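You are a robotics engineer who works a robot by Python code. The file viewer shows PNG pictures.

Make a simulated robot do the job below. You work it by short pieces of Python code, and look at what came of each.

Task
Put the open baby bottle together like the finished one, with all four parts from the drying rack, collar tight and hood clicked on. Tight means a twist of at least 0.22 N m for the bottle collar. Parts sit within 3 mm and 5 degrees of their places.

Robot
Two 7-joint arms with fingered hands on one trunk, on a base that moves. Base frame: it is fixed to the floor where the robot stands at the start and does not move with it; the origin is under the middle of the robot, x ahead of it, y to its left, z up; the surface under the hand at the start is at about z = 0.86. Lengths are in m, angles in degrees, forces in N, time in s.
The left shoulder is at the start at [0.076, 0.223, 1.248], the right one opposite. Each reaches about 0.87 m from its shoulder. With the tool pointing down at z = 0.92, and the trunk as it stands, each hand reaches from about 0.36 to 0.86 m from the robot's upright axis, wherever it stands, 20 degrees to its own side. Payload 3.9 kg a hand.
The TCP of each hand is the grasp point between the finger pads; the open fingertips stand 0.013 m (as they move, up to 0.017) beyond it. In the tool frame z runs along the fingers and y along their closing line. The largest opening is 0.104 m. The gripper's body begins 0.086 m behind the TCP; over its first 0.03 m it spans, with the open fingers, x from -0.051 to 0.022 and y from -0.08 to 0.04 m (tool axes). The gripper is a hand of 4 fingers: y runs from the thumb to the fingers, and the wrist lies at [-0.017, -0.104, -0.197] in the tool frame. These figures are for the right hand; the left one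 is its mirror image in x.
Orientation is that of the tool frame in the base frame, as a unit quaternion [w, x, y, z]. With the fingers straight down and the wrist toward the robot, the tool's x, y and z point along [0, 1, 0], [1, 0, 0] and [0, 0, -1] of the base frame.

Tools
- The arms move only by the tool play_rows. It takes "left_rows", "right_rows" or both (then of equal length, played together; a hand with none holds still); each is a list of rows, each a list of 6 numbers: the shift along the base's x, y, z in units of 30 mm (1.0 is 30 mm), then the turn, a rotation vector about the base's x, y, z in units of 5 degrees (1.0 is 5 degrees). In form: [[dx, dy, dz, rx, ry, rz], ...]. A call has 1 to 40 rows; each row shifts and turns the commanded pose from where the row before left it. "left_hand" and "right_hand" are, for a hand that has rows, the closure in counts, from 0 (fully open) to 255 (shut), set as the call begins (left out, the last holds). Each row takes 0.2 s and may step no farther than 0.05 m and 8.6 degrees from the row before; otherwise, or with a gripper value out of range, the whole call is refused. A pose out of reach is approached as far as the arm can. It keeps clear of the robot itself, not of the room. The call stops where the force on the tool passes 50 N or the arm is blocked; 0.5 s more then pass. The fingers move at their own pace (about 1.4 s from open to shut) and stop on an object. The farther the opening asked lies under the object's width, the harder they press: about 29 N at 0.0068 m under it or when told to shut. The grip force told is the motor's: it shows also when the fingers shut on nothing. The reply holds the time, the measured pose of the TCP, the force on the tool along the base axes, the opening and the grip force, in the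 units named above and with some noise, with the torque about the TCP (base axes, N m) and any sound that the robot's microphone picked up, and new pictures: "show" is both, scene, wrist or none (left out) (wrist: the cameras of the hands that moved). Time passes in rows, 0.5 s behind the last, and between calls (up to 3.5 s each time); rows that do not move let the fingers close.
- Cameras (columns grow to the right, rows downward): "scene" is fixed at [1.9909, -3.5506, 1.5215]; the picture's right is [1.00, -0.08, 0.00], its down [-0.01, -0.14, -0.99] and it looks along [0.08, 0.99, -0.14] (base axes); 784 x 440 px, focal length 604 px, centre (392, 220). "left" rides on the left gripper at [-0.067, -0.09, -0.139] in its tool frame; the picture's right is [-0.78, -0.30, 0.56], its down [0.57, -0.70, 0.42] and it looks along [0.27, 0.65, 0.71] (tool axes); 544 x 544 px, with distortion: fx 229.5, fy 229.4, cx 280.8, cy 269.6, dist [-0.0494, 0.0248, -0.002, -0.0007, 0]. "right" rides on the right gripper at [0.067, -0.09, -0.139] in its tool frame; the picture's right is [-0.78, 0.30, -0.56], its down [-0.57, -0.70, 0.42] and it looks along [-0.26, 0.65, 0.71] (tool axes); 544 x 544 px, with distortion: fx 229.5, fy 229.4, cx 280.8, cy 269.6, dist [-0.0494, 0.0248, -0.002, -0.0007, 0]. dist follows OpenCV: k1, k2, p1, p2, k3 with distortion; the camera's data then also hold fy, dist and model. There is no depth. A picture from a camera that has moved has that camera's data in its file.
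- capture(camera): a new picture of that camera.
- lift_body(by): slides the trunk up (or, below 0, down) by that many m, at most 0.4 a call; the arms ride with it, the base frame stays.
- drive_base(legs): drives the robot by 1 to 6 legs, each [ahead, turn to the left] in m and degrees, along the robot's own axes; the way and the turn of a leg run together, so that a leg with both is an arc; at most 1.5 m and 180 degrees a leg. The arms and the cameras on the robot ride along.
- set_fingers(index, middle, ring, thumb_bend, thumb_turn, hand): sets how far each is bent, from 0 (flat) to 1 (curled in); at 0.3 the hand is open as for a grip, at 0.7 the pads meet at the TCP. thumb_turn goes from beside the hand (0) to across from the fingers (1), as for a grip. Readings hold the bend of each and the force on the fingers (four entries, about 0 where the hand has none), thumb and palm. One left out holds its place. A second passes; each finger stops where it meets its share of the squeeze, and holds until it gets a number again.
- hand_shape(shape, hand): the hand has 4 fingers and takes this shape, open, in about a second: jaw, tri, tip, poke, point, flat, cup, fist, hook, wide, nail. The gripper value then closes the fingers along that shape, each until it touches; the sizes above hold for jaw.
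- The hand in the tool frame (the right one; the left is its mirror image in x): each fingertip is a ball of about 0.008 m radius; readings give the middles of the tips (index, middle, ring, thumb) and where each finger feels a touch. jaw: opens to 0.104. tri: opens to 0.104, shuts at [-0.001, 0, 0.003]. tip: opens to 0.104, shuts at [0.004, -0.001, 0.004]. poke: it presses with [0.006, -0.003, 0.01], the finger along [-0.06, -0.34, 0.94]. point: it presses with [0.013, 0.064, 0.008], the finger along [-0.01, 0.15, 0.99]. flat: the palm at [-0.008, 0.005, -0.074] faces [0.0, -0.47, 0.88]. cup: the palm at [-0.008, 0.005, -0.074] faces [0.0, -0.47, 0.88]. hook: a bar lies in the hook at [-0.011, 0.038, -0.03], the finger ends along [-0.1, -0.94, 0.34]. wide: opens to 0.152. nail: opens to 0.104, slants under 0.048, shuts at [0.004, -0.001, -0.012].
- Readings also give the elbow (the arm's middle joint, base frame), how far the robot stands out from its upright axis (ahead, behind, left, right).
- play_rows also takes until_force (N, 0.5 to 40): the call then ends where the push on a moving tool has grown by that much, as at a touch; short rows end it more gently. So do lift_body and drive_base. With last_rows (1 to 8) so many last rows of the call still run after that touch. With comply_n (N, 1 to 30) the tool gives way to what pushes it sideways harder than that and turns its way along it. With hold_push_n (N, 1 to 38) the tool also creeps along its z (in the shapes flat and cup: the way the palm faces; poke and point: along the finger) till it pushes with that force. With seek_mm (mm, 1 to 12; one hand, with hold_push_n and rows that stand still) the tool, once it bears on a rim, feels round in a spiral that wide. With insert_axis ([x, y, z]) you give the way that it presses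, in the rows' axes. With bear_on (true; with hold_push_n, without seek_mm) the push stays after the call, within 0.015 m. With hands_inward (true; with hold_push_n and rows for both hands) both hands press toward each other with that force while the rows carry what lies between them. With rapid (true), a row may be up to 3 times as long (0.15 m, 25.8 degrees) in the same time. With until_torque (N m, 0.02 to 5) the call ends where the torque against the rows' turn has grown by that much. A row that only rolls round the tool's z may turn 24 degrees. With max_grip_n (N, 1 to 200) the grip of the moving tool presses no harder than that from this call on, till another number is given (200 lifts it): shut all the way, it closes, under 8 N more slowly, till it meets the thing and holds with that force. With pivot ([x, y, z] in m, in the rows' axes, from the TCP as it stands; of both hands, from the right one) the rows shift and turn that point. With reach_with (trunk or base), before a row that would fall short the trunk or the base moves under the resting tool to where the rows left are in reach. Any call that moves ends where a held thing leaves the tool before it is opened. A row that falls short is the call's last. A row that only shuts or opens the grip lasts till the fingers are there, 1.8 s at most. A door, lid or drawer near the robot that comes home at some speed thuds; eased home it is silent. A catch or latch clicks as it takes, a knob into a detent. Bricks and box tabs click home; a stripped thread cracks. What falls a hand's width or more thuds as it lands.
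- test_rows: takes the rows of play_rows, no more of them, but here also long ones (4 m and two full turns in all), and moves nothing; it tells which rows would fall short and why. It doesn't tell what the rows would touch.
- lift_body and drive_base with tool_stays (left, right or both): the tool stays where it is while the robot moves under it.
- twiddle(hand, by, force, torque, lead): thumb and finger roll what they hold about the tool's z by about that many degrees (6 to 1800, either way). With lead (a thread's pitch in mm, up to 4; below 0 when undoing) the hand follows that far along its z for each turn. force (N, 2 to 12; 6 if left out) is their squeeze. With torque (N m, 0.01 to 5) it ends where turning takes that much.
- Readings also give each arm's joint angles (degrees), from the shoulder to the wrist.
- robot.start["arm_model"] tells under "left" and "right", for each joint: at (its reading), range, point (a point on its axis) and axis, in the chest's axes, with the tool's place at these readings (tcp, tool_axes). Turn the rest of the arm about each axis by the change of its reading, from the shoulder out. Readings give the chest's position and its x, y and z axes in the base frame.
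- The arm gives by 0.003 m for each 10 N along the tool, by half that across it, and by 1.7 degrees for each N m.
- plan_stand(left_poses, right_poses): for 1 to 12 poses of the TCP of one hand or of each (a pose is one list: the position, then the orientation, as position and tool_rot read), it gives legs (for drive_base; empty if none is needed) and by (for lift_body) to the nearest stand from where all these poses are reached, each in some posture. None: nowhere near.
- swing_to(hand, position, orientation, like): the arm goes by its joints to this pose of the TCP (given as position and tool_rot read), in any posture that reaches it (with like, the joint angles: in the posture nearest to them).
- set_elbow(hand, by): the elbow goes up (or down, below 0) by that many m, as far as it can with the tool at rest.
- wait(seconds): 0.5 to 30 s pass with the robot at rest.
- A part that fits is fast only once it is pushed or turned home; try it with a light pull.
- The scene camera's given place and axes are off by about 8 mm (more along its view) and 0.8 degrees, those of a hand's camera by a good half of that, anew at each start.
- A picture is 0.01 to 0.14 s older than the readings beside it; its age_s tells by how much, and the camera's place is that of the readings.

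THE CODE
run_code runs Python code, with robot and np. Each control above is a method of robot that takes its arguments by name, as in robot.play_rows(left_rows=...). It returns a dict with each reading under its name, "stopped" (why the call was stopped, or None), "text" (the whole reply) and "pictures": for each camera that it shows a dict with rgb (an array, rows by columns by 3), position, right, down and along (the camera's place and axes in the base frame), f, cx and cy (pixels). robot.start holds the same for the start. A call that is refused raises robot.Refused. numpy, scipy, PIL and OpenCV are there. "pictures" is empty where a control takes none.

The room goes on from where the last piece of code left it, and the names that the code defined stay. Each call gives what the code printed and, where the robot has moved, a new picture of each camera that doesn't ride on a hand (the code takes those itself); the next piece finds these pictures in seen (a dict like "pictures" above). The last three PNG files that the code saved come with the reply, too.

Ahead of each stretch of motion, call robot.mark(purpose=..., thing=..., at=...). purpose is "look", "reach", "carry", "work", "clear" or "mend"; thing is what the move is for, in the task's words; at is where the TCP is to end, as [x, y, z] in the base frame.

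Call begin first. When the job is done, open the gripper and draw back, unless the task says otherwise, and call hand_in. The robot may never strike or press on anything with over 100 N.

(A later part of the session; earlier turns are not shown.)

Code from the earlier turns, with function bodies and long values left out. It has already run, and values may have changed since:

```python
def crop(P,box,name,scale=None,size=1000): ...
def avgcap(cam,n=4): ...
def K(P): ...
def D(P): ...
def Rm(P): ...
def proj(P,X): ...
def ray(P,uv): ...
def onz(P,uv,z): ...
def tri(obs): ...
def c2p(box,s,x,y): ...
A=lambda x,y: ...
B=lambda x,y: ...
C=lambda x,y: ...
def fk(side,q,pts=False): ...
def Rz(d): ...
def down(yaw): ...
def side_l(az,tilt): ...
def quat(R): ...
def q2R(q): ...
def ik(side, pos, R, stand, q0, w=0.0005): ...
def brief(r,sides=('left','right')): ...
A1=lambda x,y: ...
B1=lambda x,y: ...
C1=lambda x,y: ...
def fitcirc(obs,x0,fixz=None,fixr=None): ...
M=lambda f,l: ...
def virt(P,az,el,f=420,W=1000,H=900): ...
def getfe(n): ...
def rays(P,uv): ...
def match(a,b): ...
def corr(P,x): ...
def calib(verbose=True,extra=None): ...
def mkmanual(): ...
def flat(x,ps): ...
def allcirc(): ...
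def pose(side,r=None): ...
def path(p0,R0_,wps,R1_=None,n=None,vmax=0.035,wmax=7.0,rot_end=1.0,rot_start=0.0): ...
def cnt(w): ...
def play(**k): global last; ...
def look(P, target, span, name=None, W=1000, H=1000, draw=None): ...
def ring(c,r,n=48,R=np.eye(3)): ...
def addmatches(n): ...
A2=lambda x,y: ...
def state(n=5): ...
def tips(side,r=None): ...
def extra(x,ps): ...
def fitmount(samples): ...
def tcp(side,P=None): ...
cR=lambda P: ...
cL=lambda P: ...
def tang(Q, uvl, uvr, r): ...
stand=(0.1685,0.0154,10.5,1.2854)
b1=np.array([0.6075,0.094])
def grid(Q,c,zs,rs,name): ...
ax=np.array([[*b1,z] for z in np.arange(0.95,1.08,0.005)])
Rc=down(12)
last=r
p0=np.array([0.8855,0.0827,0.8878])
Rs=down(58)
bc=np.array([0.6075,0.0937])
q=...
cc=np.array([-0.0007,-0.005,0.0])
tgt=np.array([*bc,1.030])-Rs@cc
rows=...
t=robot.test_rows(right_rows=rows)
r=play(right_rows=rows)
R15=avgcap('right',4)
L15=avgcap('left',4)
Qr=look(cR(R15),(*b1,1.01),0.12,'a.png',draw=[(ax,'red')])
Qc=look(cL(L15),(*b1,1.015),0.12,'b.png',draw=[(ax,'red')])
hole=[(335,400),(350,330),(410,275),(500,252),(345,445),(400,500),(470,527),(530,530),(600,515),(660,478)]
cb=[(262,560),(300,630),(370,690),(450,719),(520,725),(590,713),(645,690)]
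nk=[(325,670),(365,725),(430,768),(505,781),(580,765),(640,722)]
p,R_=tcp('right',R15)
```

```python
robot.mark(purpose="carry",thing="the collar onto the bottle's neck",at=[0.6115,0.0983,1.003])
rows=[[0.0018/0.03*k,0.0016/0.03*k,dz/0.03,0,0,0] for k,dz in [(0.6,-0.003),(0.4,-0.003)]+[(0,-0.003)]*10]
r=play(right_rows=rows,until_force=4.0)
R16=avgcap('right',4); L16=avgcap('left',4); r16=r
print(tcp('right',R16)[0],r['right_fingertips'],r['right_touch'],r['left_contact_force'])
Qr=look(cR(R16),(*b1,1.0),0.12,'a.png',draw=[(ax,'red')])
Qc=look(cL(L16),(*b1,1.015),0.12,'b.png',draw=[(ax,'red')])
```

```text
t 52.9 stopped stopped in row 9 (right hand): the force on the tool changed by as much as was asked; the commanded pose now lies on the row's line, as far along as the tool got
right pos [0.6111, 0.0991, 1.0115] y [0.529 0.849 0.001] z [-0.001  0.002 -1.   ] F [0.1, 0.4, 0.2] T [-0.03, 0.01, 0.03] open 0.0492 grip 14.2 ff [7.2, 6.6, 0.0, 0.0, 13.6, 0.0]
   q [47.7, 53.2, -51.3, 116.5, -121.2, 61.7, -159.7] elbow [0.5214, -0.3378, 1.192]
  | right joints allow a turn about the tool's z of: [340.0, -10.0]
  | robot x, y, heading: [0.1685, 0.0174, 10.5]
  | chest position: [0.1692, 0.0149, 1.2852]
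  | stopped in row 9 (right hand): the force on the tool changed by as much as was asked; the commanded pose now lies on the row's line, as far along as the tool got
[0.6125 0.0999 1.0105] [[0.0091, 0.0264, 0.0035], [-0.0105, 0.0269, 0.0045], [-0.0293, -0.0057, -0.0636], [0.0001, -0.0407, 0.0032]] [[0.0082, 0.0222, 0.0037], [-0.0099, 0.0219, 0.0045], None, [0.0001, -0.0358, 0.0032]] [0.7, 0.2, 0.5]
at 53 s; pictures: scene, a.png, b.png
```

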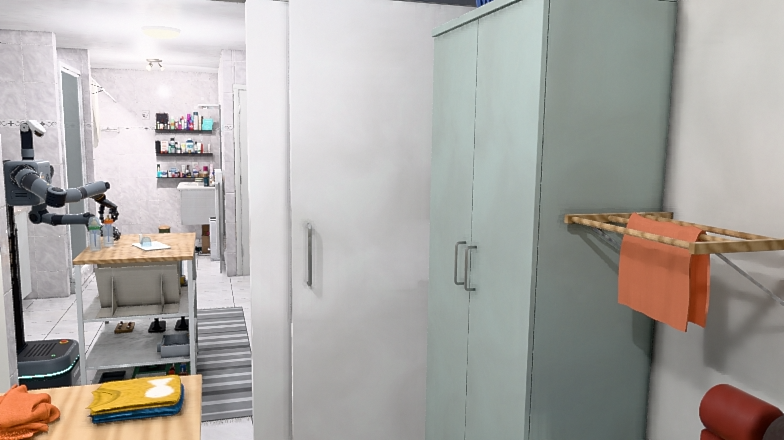

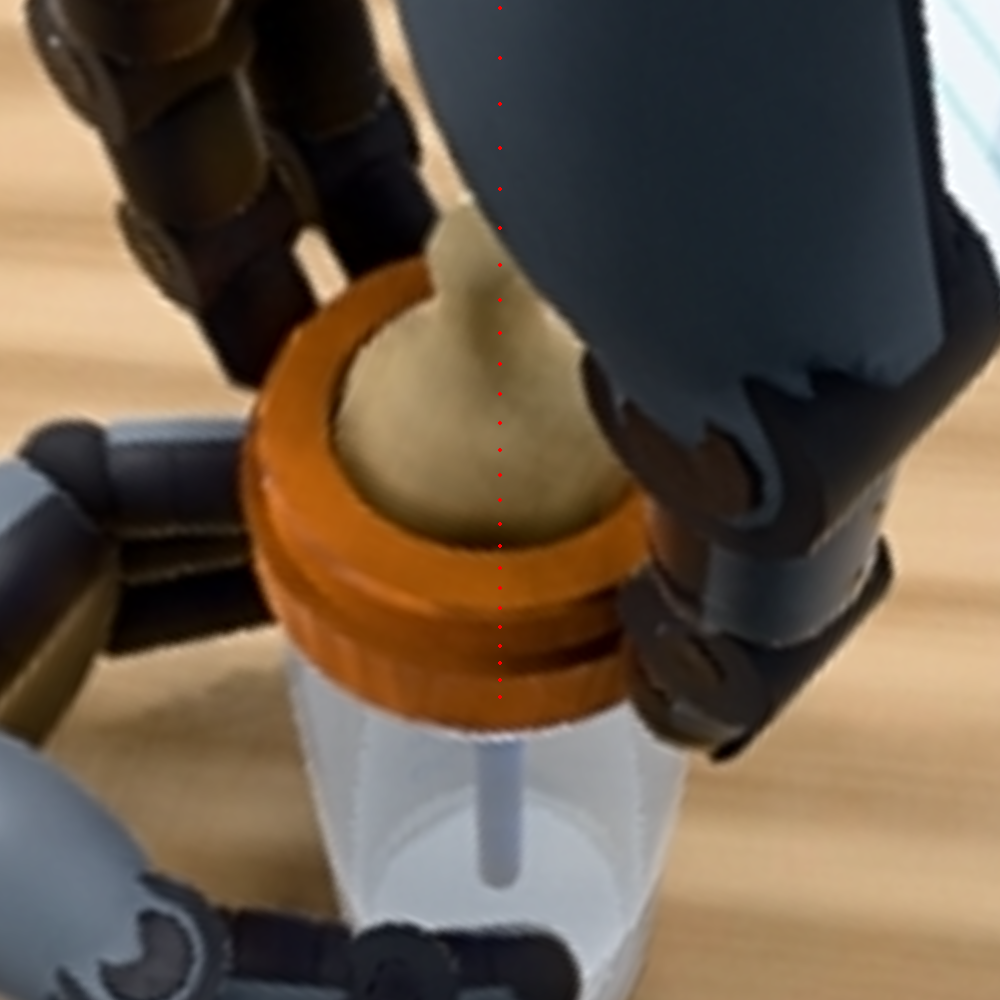

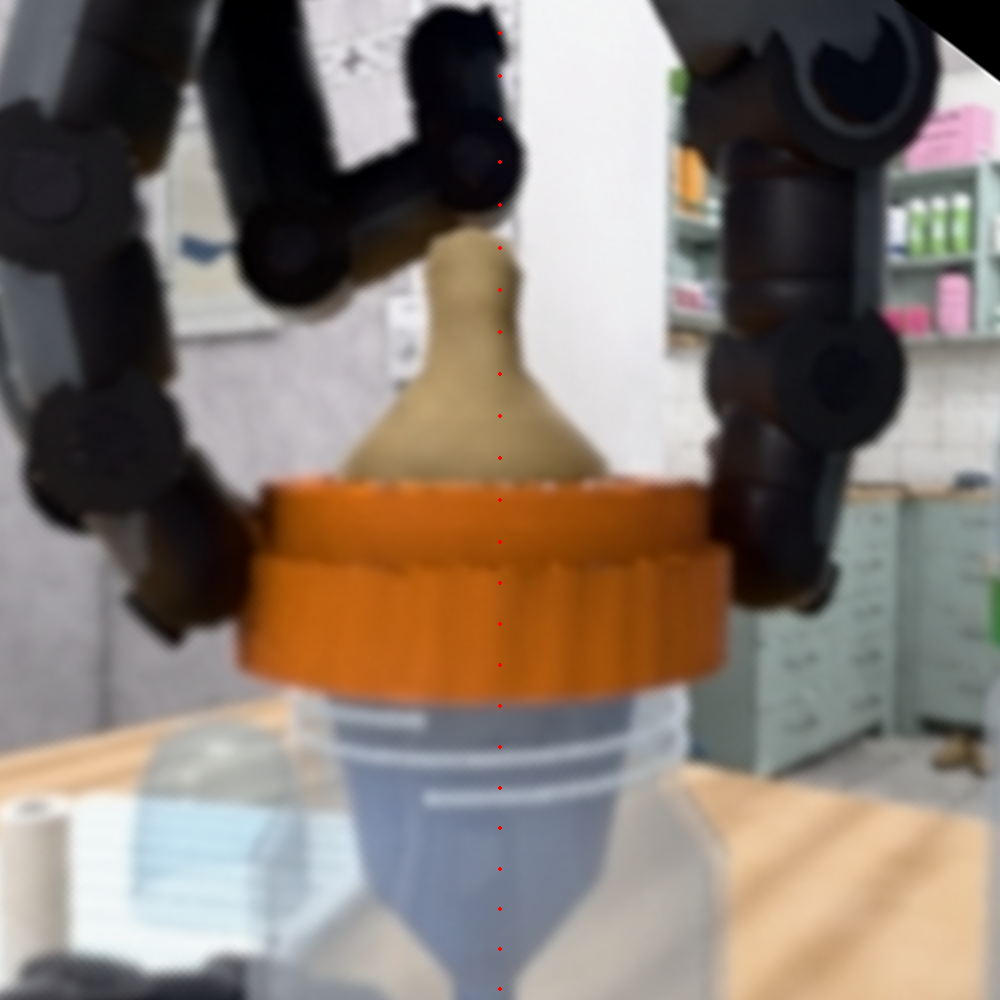

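```python
hole=[(329,425),(345,360),(390,318),(345,480),(400,527),(470,548),(530,547),(590,528),(635,492)]
cb=[(258,580),(295,645),(360,700),(440,728),(510,734),(580,722),(630,700)]
for z in [1.018,1.019]: print('hole',fitcirc([(Qr,hole)],[0.61,0.09,1.0,0.018],fixz=z))
print('collar bottom',fitcirc([(Qr,cb)],[0.61,0.09,1.0,0.029],fixz=0.9955))
print('body',tang(Qr,(289,680),(688,770),0.029))
print('vent tip',onz(Qr,(500,872),0.884))
print('L collar',tang(Qc,(238,655),(728,655),0.0295),'neck',tang(Qc,(293,720),(692,720),0.0243))
Qa_=look(cR(R15),(*b1,0.93),0.1,'a.png',draw=[(ring([0.606,0.0935,0.868],0.027),'red'),(ring([0.606,0.0935,0.97],0.029),'yellow')])
Qb_=look(cR(R16),(*b1,0.93),0.1,'b.png',draw=[(ring([0.606,0.0935,0.868],0.027),'red'),(ring([0.606,0.0935,0.97],0.029),'yellow')])
```

```text
hole (array([0.6067, 0.0942, 1.018 , 0.0184]), 0.09)
hole (array([0.6059, 0.094 , 1.019 , 0.0182]), 0.09)
collar bottom (array([0.6085, 0.0948, 0.9955, 0.0299]), 0.08)
body [0.6071 0.094 ]
vent tip [0.6066 0.0937 0.884 ]
L collar [0.6107 0.0939] neck [0.6102 0.0929]
at 53 s; pictures: a.png, b.png
```

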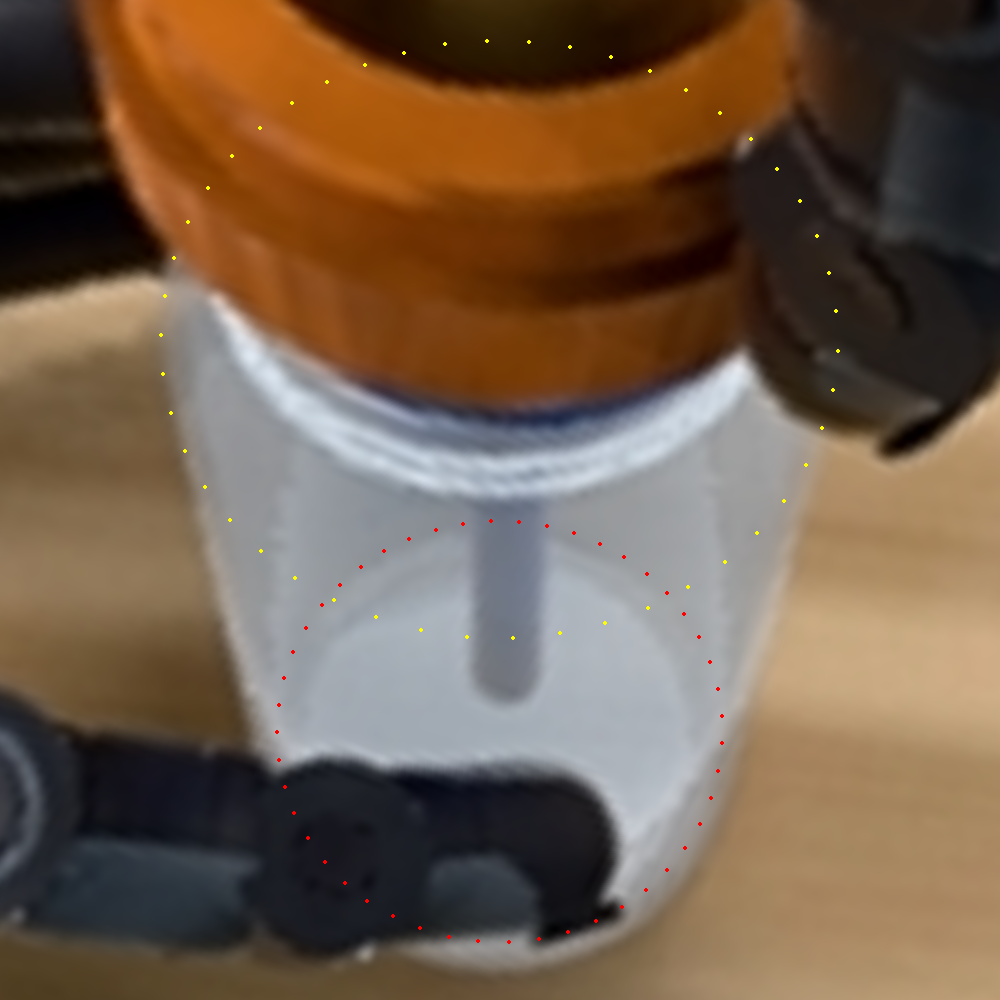

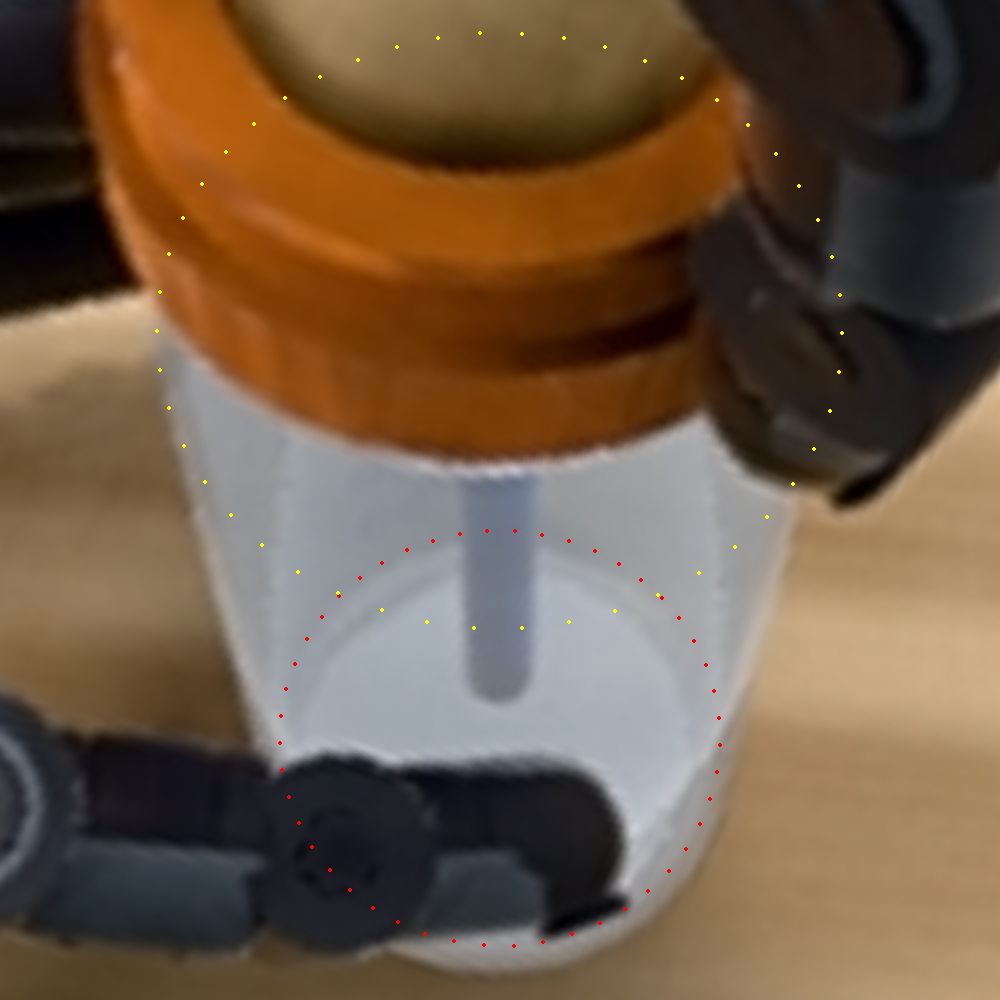

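```python
rows=[[-0.0007/0.03,-0.0008/0.03,0,0,0,0]]+[[0,0,-0.0015/0.03,0,0,0]]*9
r=play(right_rows=rows,until_force=6.0)
R17=avgcap('right',4); L17=avgcap('left',4); r17=r
print(tcp('right',R17)[0],r['right_fingertips'],r['right_touch'],r['left_contact_force'])
Qr=look(cR(R17),(*b1,1.0),0.12,'a.png',draw=[(ax,'red')])
Qc=look(cL(L17),(*b1,1.015),0.12,'b.png',draw=[(ax,'red')])
```

```text
t 55.4 stopped stopped in row 10 (right hand): the force on the tool changed by as much as was asked; the commanded pose now lies on the row's line, as far along as the tool got
right pos [0.6101, 0.098, 1.0047] y [0.529 0.849 0.001] z [-0.001  0.002 -1.   ] F [0.4, -0.1, 1.7] T [0.0, -0.02, 0.01] open 0.0492 grip 14.8 ff [7.4, 6.6, 0.0, 0.0, 13.9, 0.0]
   q [47.1, 53.3, -51.9, 116.5, -122.0, 60.9, -159.6] elbow [0.5158, -0.3366, 1.1865]
  | right joints allow a turn about the tool's z of: [340.0, -10.0]
  | robot x, y, heading: [0.1685, 0.0174, 10.5]
  | chest position: [0.1691, 0.0148, 1.2852]
  | stopped in row 10 (right hand): the force on the tool changed by as much as was asked; the commanded pose now lies on the row's line, as far along as the tool got
[0.6108 0.098  1.0042] [[0.0091, 0.0264, 0.0035], [-0.0105, 0.0269, 0.0045], [-0.0293, -0.0057, -0.0636], [0.0001, -0.0407, 0.0032]] [[0.0078, 0.0222, 0.0044], [-0.0104, 0.0213, 0.0041], None, [0.0002, -0.0351, 0.0037]] [0.5, 0.9, -0.1]
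at 55 s; pictures: scene, a.png, b.png
```

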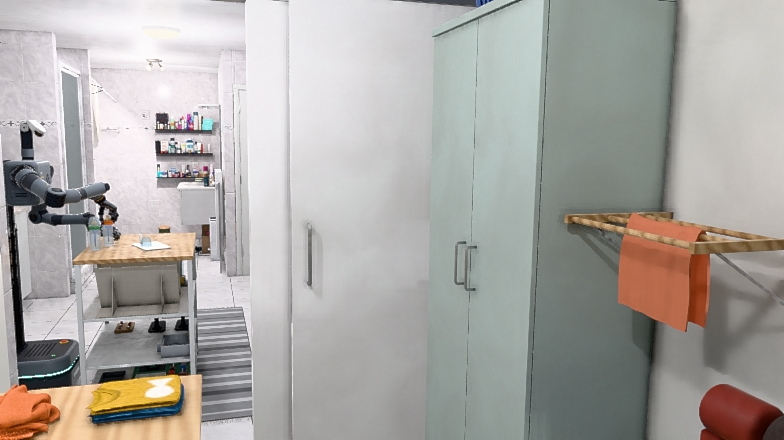

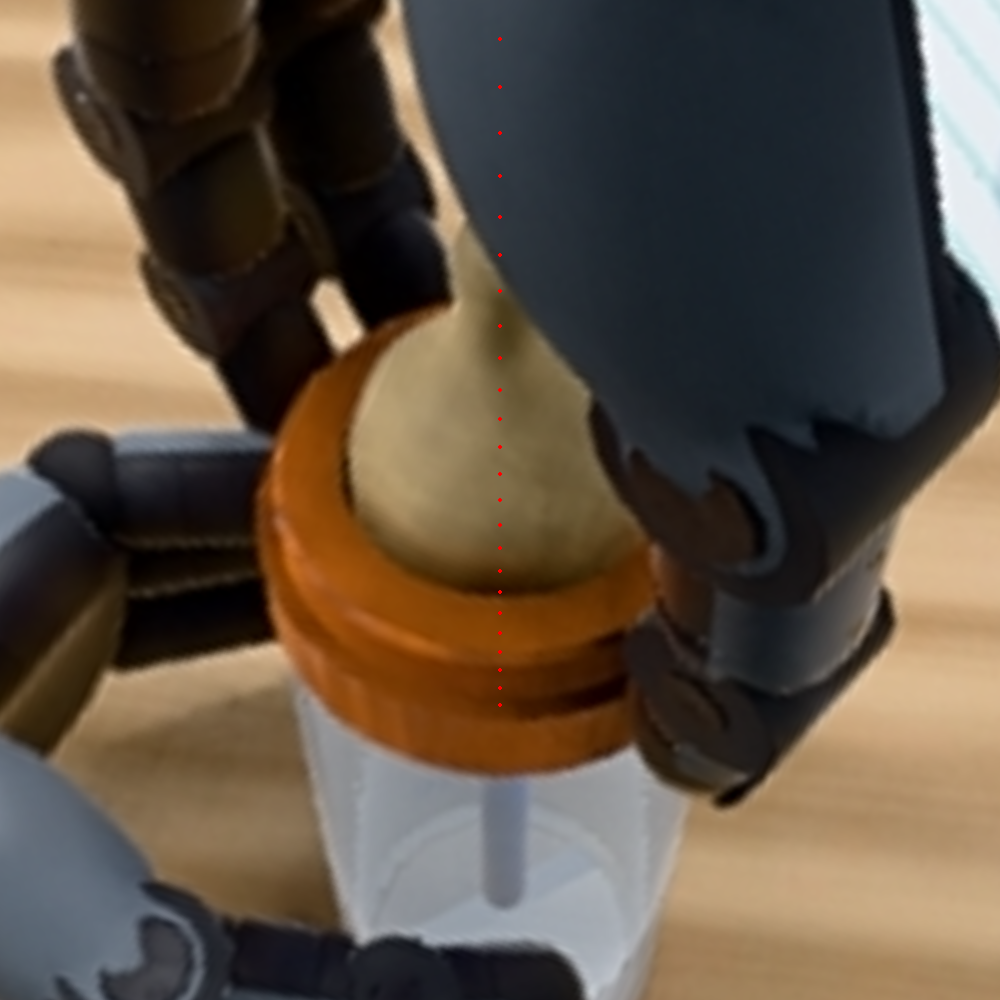

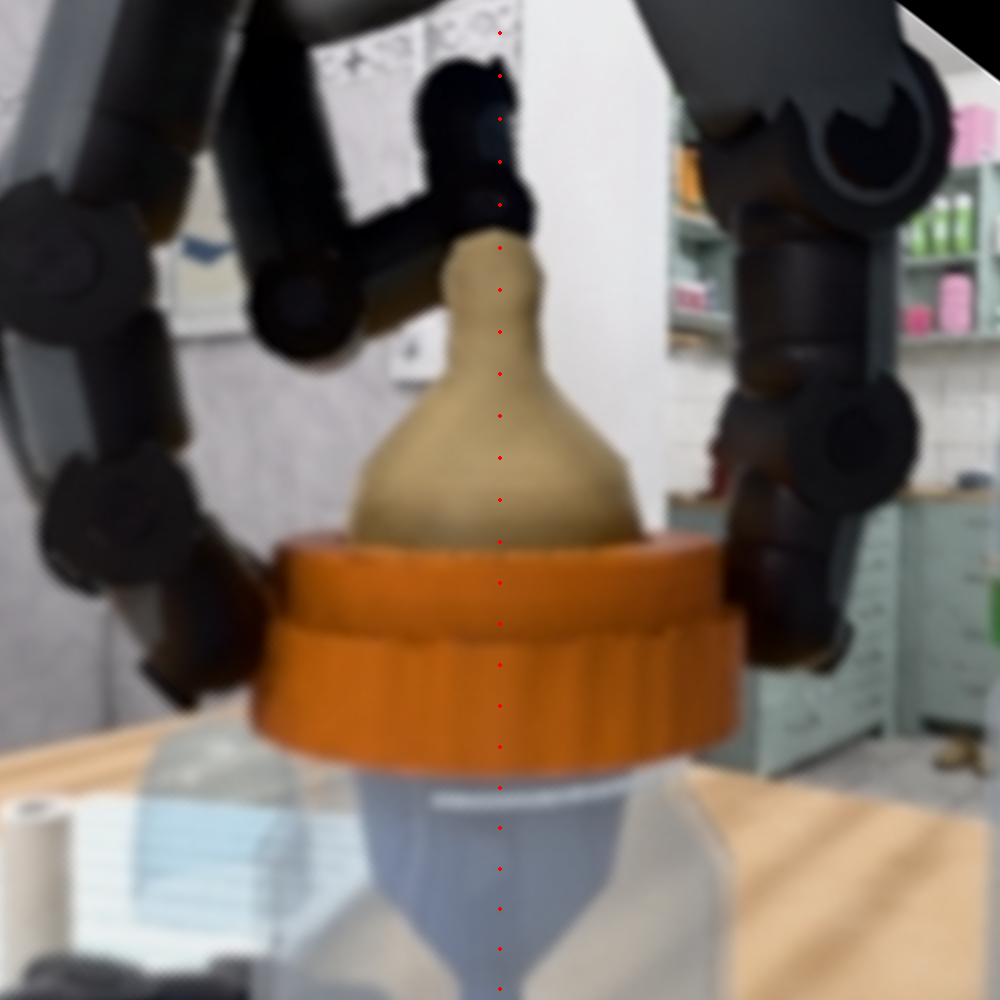

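```python
def turnrows(yaw0,dyaw,n,c=np.array([-0.0007,-0.0062,0]),dz=0.0,ease=True):
    t=np.linspace(0,1,n+1)
    if ease:
        v=np.ones(n); v[0]=0.5; v[-1]=0.5; s=np.r_[0,np.cumsum(v)/v.sum()]
    else: s=t
    P=np.array([-down(yaw0+dyaw*k)@c+[0,0,dz*k] for k in s])
    return np.c_[np.diff(P,axis=0)/0.03,np.zeros((n,2)),np.diff(s)*dyaw/5].tolist()
for dy in [-180,-270]:
    t=robot.test_rows(right_rows=turnrows(58,dy,36)); print(dy,t['text'])
```

```text
-180 every row is in reach
right fingertips at the last pose, as now bent (base frame): [[0.599, 0.059, 0.999], [0.582, 0.07, 0.999], [0.582, 0.107, 1.067], [0.627, 0.122, 1.0]]
-270 every row is in reach
right fingertips at the last pose, as now bent (base frame): [[0.575, 0.102, 0.999], [0.585, 0.119, 0.999], [0.623, 0.118, 1.067], [0.637, 0.074, 1.0]]
at 55 s; pictures: scene
```

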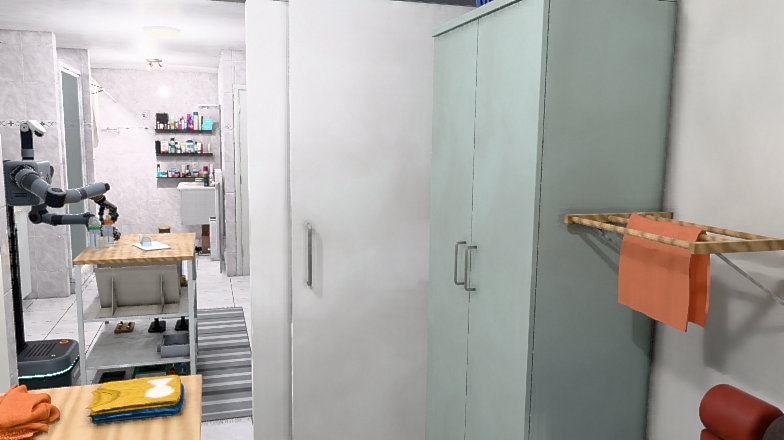

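```python
def yawof(r):
    R=q2R(r['right_tool_rot']); return np.degrees(np.arctan2(R[1,1],R[0,1]))
robot.mark(purpose="work",thing="screw the collar onto the bottle",at=[0.609,0.088,1.003])
r=play(right_rows=turnrows(58,-130,20),hold_push_n=4,until_torque=0.25)
R18=avgcap('right',2); L18=avgcap('left',4); r18=r
print(yawof(r),r['right_fingertips'],r['right_touch'],'left F',r['left_contact_force'],r['left_wrist_torque'],r['left_position'])
Qr=look(cR(R18),(*b1,1.0),0.12,'a.png',draw=[(ax,'red')])
Qc=look(cL(L18),(*b1,1.015),0.12,'b.png',draw=[(ax,'red')])
```

```text
t 59.9 stopped None
right pos [0.6101, 0.0872, 1.0025] y [ 0.306 -0.952 -0.002] z [ 0.002  0.002 -1.   ] F [-0.2, 2.1, 3.8] T [0.02, 0.04, 0.0] open 0.0505 grip 13.8 ff [6.4, 6.4, 0.0, 0.0, 14.4, 0.0]
   q [80.8, 25.6, -79.8, 87.9, -108.8, 116.3, -21.3] elbow [0.583, -0.1575, 1.2633]
  | right joints allow a turn about the tool's z of: [210.0, -130.0]
  | robot x, y, heading: [0.1685, 0.0174, 10.5]
  | chest position: [0.169, 0.015, 1.2853]
-72.16781745560465 [[0.0091, 0.0264, 0.0035], [-0.0105, 0.0269, 0.0045], [-0.0293, -0.0057, -0.0636], [0.0001, -0.0407, 0.0032]] [[0.0086, 0.0215, 0.0041], [-0.0093, 0.0221, 0.004], None, [-0.0007, -0.036, 0.0036]] left F [-0.5, -1.8, 0.3] [0.06, -0.05, -0.01] [0.614, 0.0903, 0.9264]
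at 60 s; pictures: scene, a.png, b.png
```

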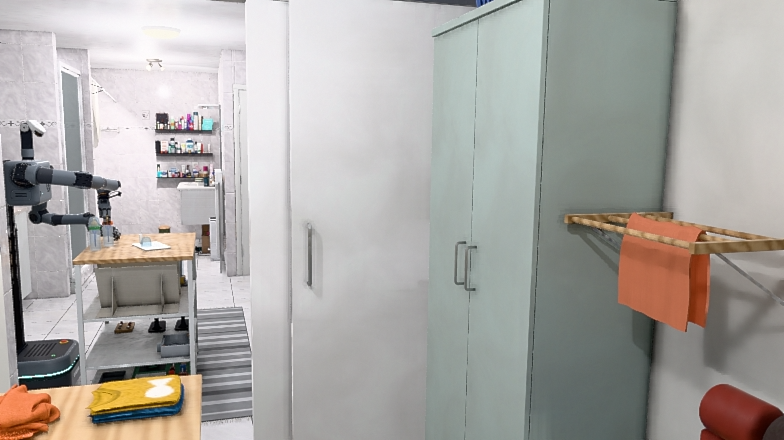

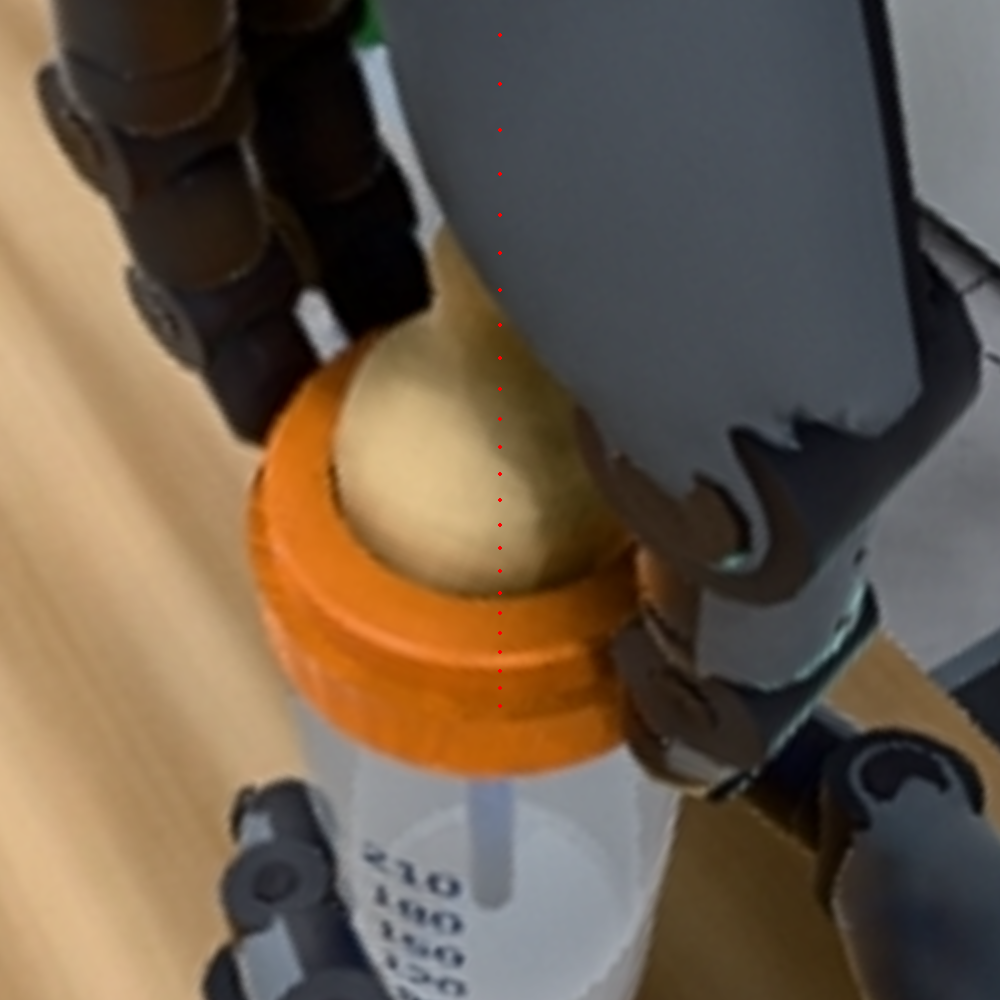

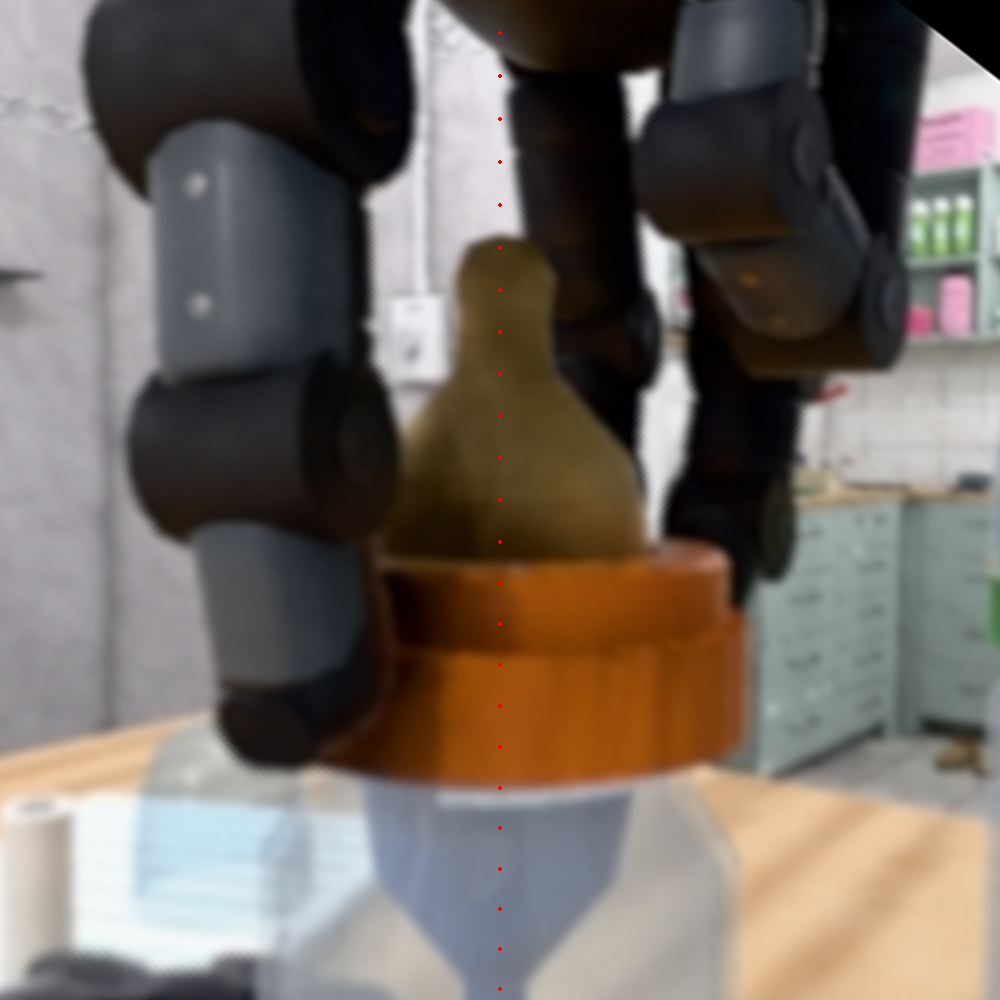

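```python
rows=np.array(turnrows(-72,-160,23)); rows[:4,1]+=0.0006/0.03/4
print(robot.test_rows(right_rows=rows.tolist())['text'].split('\n')[0])
robot.mark(purpose="work",thing="screw the collar onto the bottle",at=[0.604,0.098,1.001])
r=play(right_rows=rows.tolist(),hold_push_n=4,until_torque=0.25)
R19=avgcap('right',2); L19=avgcap('left',4); r19=r
print(yawof(r),r['right_fingertips'],r['right_touch'],'left F',r['left_contact_force'],r['left_wrist_torque'],r['left_position'])
Qr=look(cR(R19),(*b1,1.0),0.12,'a.png',draw=[(ax,'red')])
Qc=look(cL(L19),(*b1,1.015),0.12,'b.png',draw=[(ax,'red')])
crop(avgcap('scene',3),(40,150,180,270),'c.png',7)
```

```text
every row is in reach
t 65.0 stopped None
right pos [0.6032, 0.0977, 1.001] y [-0.618  0.786  0.002] z [-0.006 -0.002 -1.   ] F [0.1, 0.5, 2.7] T [0.05, 0.05, 0.05] open 0.0483 grip 14.5 ff [6.6, 7.7, 0.1, 0.0, 13.8, 0.0]
   q [56.1, 45.1, -61.5, 90.2, -74.3, 72.2, 108.2] elbow [0.5478, -0.2889, 1.1942]
  | right joints allow a turn about the tool's z of: [50.0, -290.0]
  | robot x, y, heading: [0.1685, 0.0174, 10.5]
  | chest position: [0.1691, 0.0148, 1.2853]
128.17417028873297 [[0.0091, 0.0264, 0.0035], [-0.0105, 0.0269, 0.0045], [-0.0293, -0.0057, -0.0636], [-0.0005, -0.0414, 0.003]] [[0.0077, 0.0222, 0.0041], [-0.0097, 0.0221, 0.0037], None, [-0.0023, -0.0355, 0.0028]] left F [-0.9, 0.9, 0.3] [0.07, -0.03, -0.09] [0.6138, 0.0908, 0.9265]
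at 65 s; pictures: scene, a.png, b.png, c.png
```

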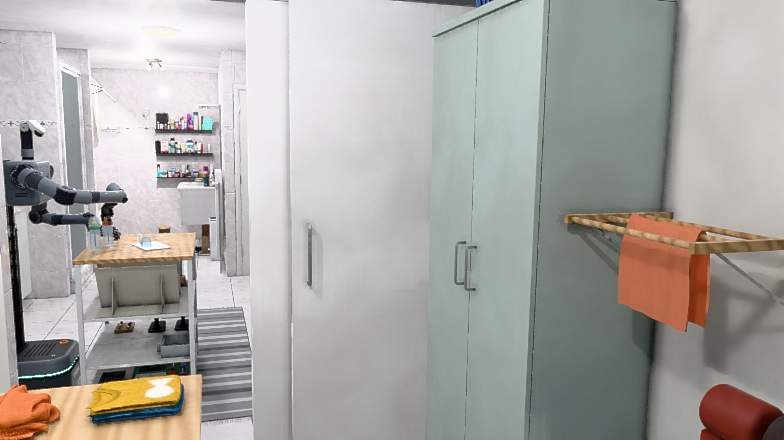

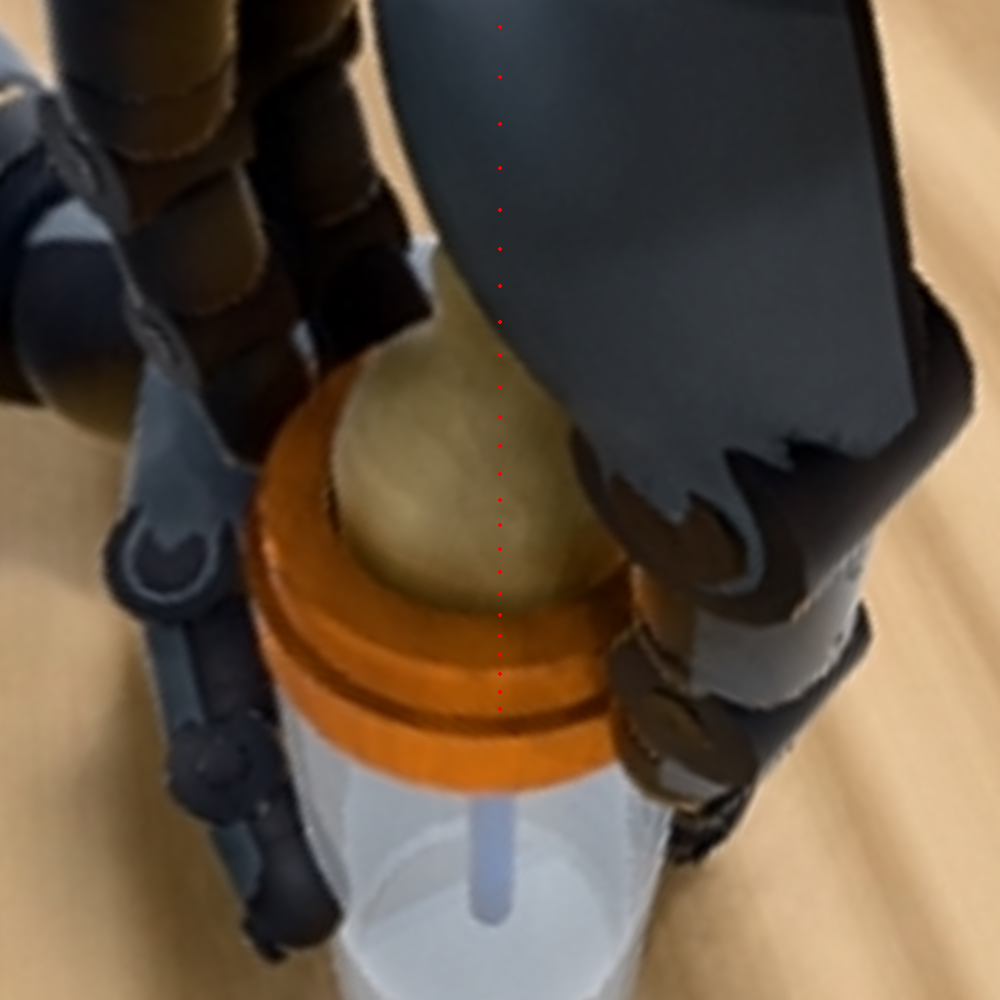

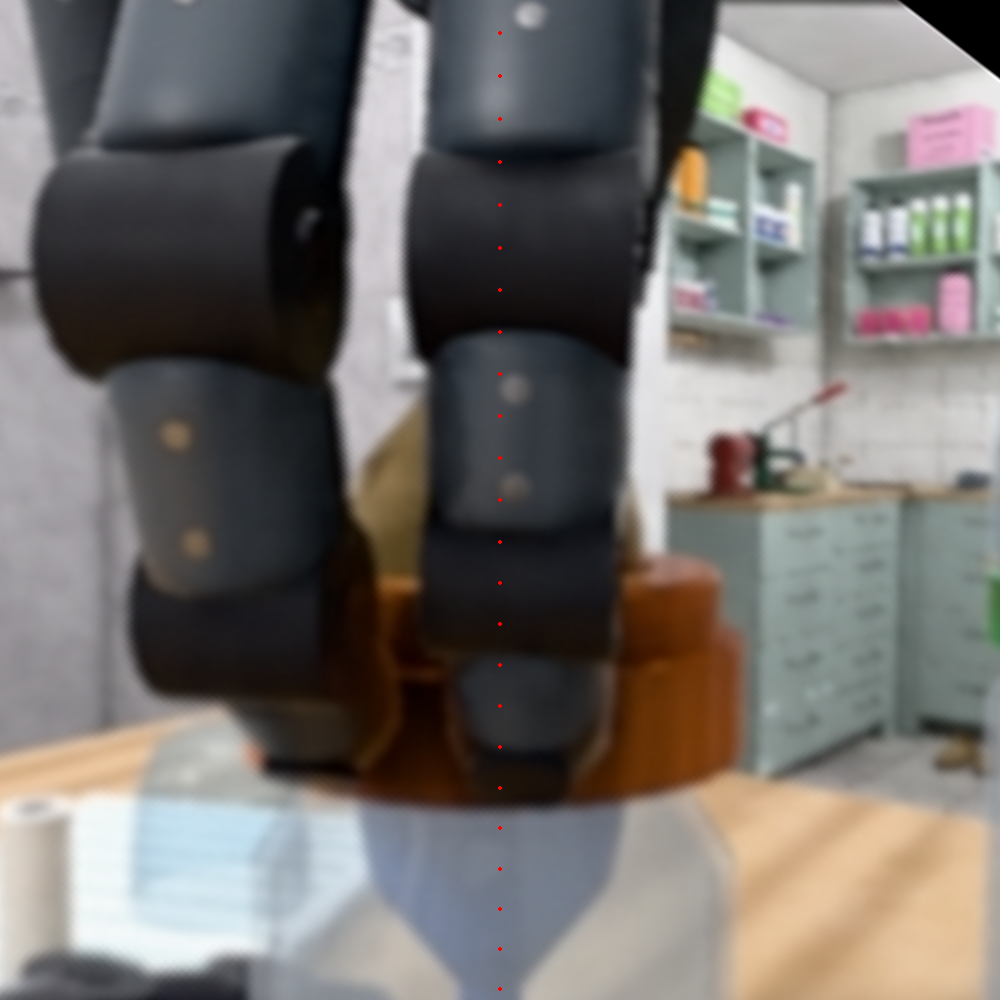

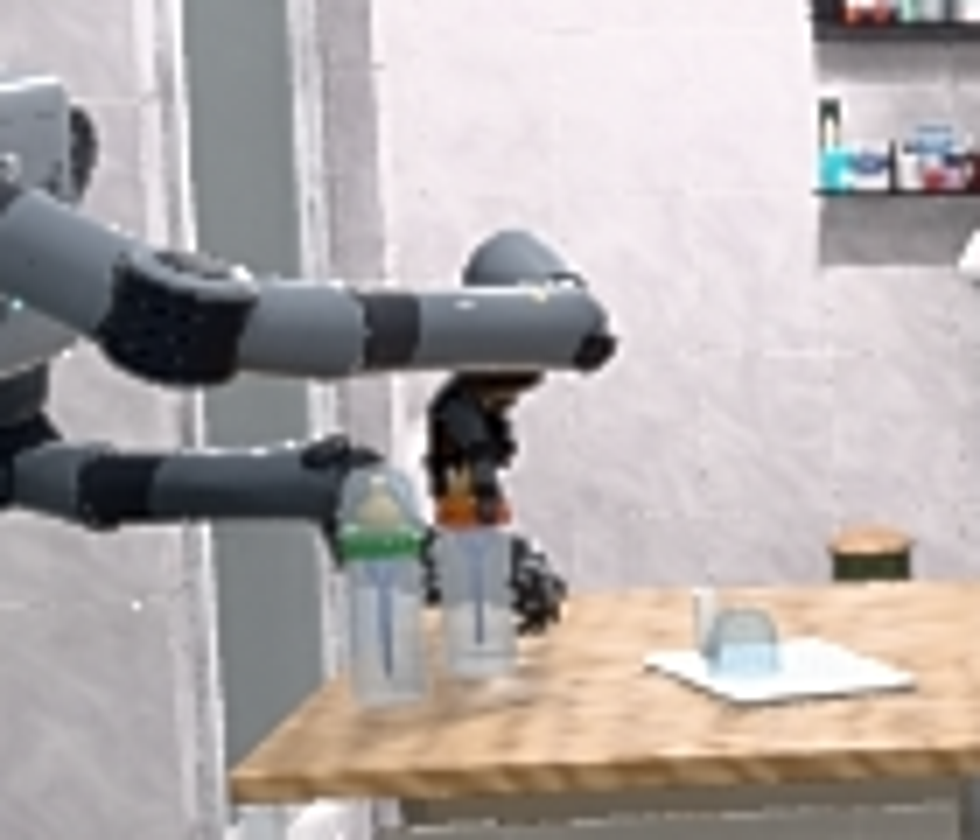

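```python
axis=np.array([0.6076,0.0929])
pc=np.array([0.6032,0.0977,1.001]); pt=np.array([0.6096,0.0934,0.9988]); d=(pt-pc)/0.03
ang=np.r_[4,8,[14.5]*14,11,6]; ang=ang*232/ang.sum()
rows=[[0]*6]+[[*(d*0.5),0,0,a/5] if i<2 else [0,0,0,0,0,a/5] for i,a in enumerate(ang)]
print(robot.test_rows(right_rows=rows)['text'].split('\n')[0])
robot.mark(purpose="reach",thing="the collar, for the second stroke",at=pt.tolist())
r=play(right_rows=[[0]*6],right_hand=cnt(0.082)); print(r['right_fingertips'])
r=play(right_rows=rows[1:])
print(yawof(r),r['right_fingertips'])
R20=avgcap('right',2); L20=avgcap('left',4); r20=r
Qr=look(cR(R20),(*b1,1.0),0.14,'a.png',draw=[(ax,'red')])
Qc=look(cL(L20),(*b1,1.015),0.12,'b.png',draw=[(ax,'red')])
```

```text
every row is in reach
t 66.7 stopped None
right pos [0.6027, 0.0985, 0.9995] y [-0.62   0.785 -0.001] z [-0.003 -0.003 -1.   ] F [0.0, -0.1, -0.9] T [-0.03, 0.01, 0.02] open 0.0814 grip 0.1 ff [0.0, 0.1, 0.1, 0.0, 0.0, 0.0]
   q [56.0, 45.0, -61.5, 90.2, -74.5, 72.2, 108.0] elbow [0.5478, -0.2889, 1.1942]
  | right joints allow a turn about the tool's z of: [50.0, -290.0]
  | robot x, y, heading: [0.1685, 0.0174, 10.5]
  | chest position: [0.1693, 0.015, 1.2853]
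[[0.0108, 0.0481, 0.0036], [-0.0106, 0.0479, 0.004], [-0.0301, -0.0079, -0.0541], [-0.0003, -0.0496, 0.0034]]
t 70.8 stopped None
right pos [0.6092, 0.0949, 0.9969] y [1.    0.006 0.004] z [ 0.004 -0.004 -1.   ] F [0.2, -0.2, -0.7] T [0.0, -0.03, 0.02] open 0.0814 grip 0.0 ff [0.1, 0.0, 0.1, 0.1, 0.0, 0.0]
   q [108.3, 38.1, -107.4, 115.0, -117.9, 69.3, -61.5] elbow [0.5678, -0.1809, 1.4084]
  | right joints allow a turn about the tool's z of: [280.0, -170.0]
  | robot x, y, heading: [0.1685, 0.0174, 10.5]
  | chest position: [0.1693, 0.0149, 1.2859]
0.3246777667913984 [[0.0108, 0.0481, 0.0036], [-0.0106, 0.0479, 0.004], [-0.0301, -0.0079, -0.0541], [-0.0003, -0.0496, 0.0034]]
at 71 s; pictures: scene, a.png, b.png
```

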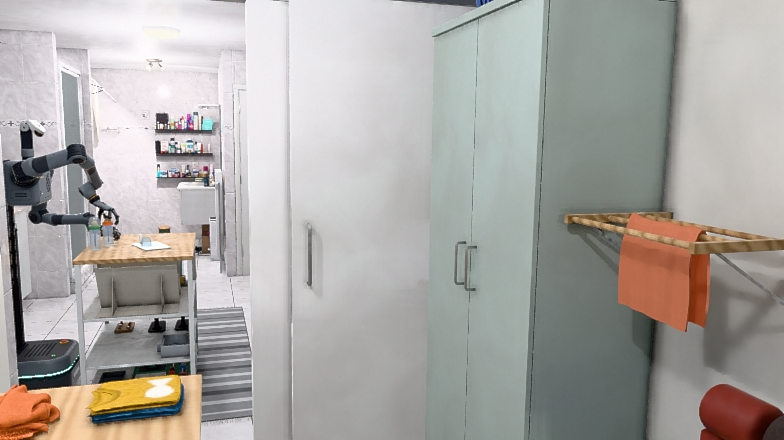

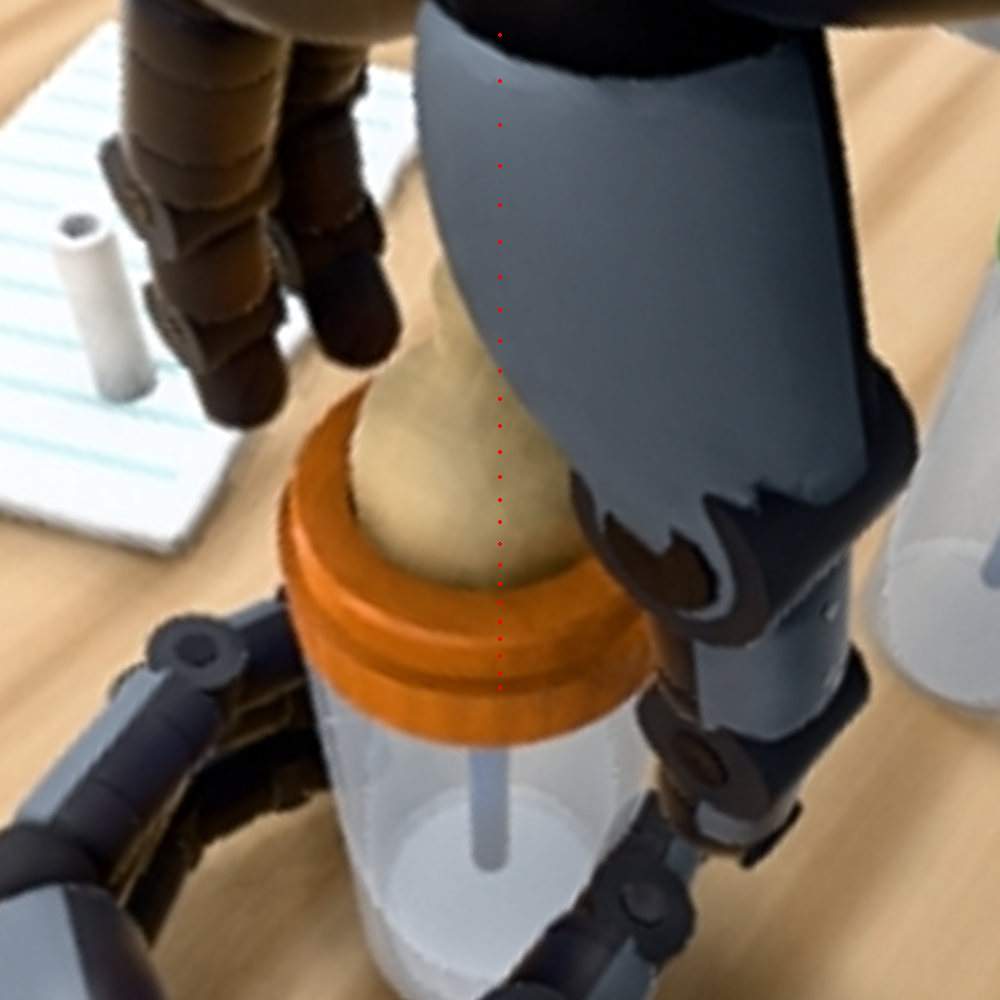

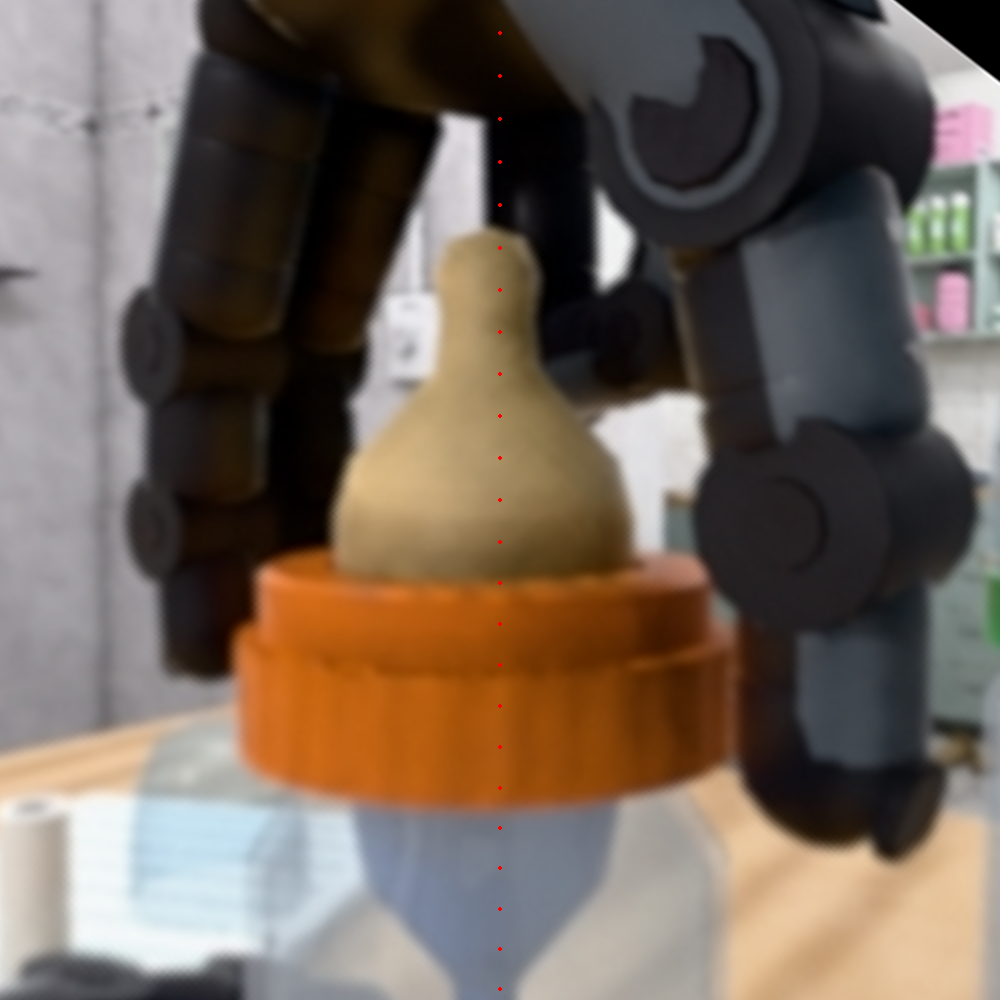

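```python
robot.mark(purpose="work",thing="tighten the collar",at=[0.609,0.094,0.997])
r=play(right_rows=[[0.0003/0.03,-0.0005/0.03,0.0008/0.03,0,0,0]]+[[0]*6]*6,right_hand=255,max_grip_n=18)
print(r['right_fingertips'],r['right_touch'],'left F',r['left_contact_force'],r['left_wrist_torque'])
```

```text
t 73.5 stopped None
right pos [0.6097, 0.0948, 0.9993] y [1.    0.006 0.004] z [ 0.004 -0.004 -1.   ] F [-0.1, -0.7, 0.9] T [0.04, -0.02, 0.0] open 0.0491 grip 17.8 ff [9.3, 8.8, 0.0, 0.0, 17.7, 0.0]
   q [108.3, 38.4, -107.4, 115.0, -117.8, 69.3, -61.5] elbow [0.5692, -0.1825, 1.413]
  | right joints allow a turn about the tool's z of: [280.0, -170.0]
  | robot x, y, heading: [0.1685, 0.0174, 10.5]
  | chest position: [0.1693, 0.015, 1.2859]
[[0.0092, 0.0309, 0.0038], [-0.0119, 0.0302, 0.0037], [-0.03, -0.006, -0.062], [0.0004, -0.0362, 0.0034]] [[0.0086, 0.0264, 0.0045], [-0.0106, 0.0246, 0.004], None, [-0.0003, -0.0314, 0.0032]] left F [0.3, -0.2, 1.3] [0.01, 0.0, -0.01]
at 73 s; pictures: scene
```

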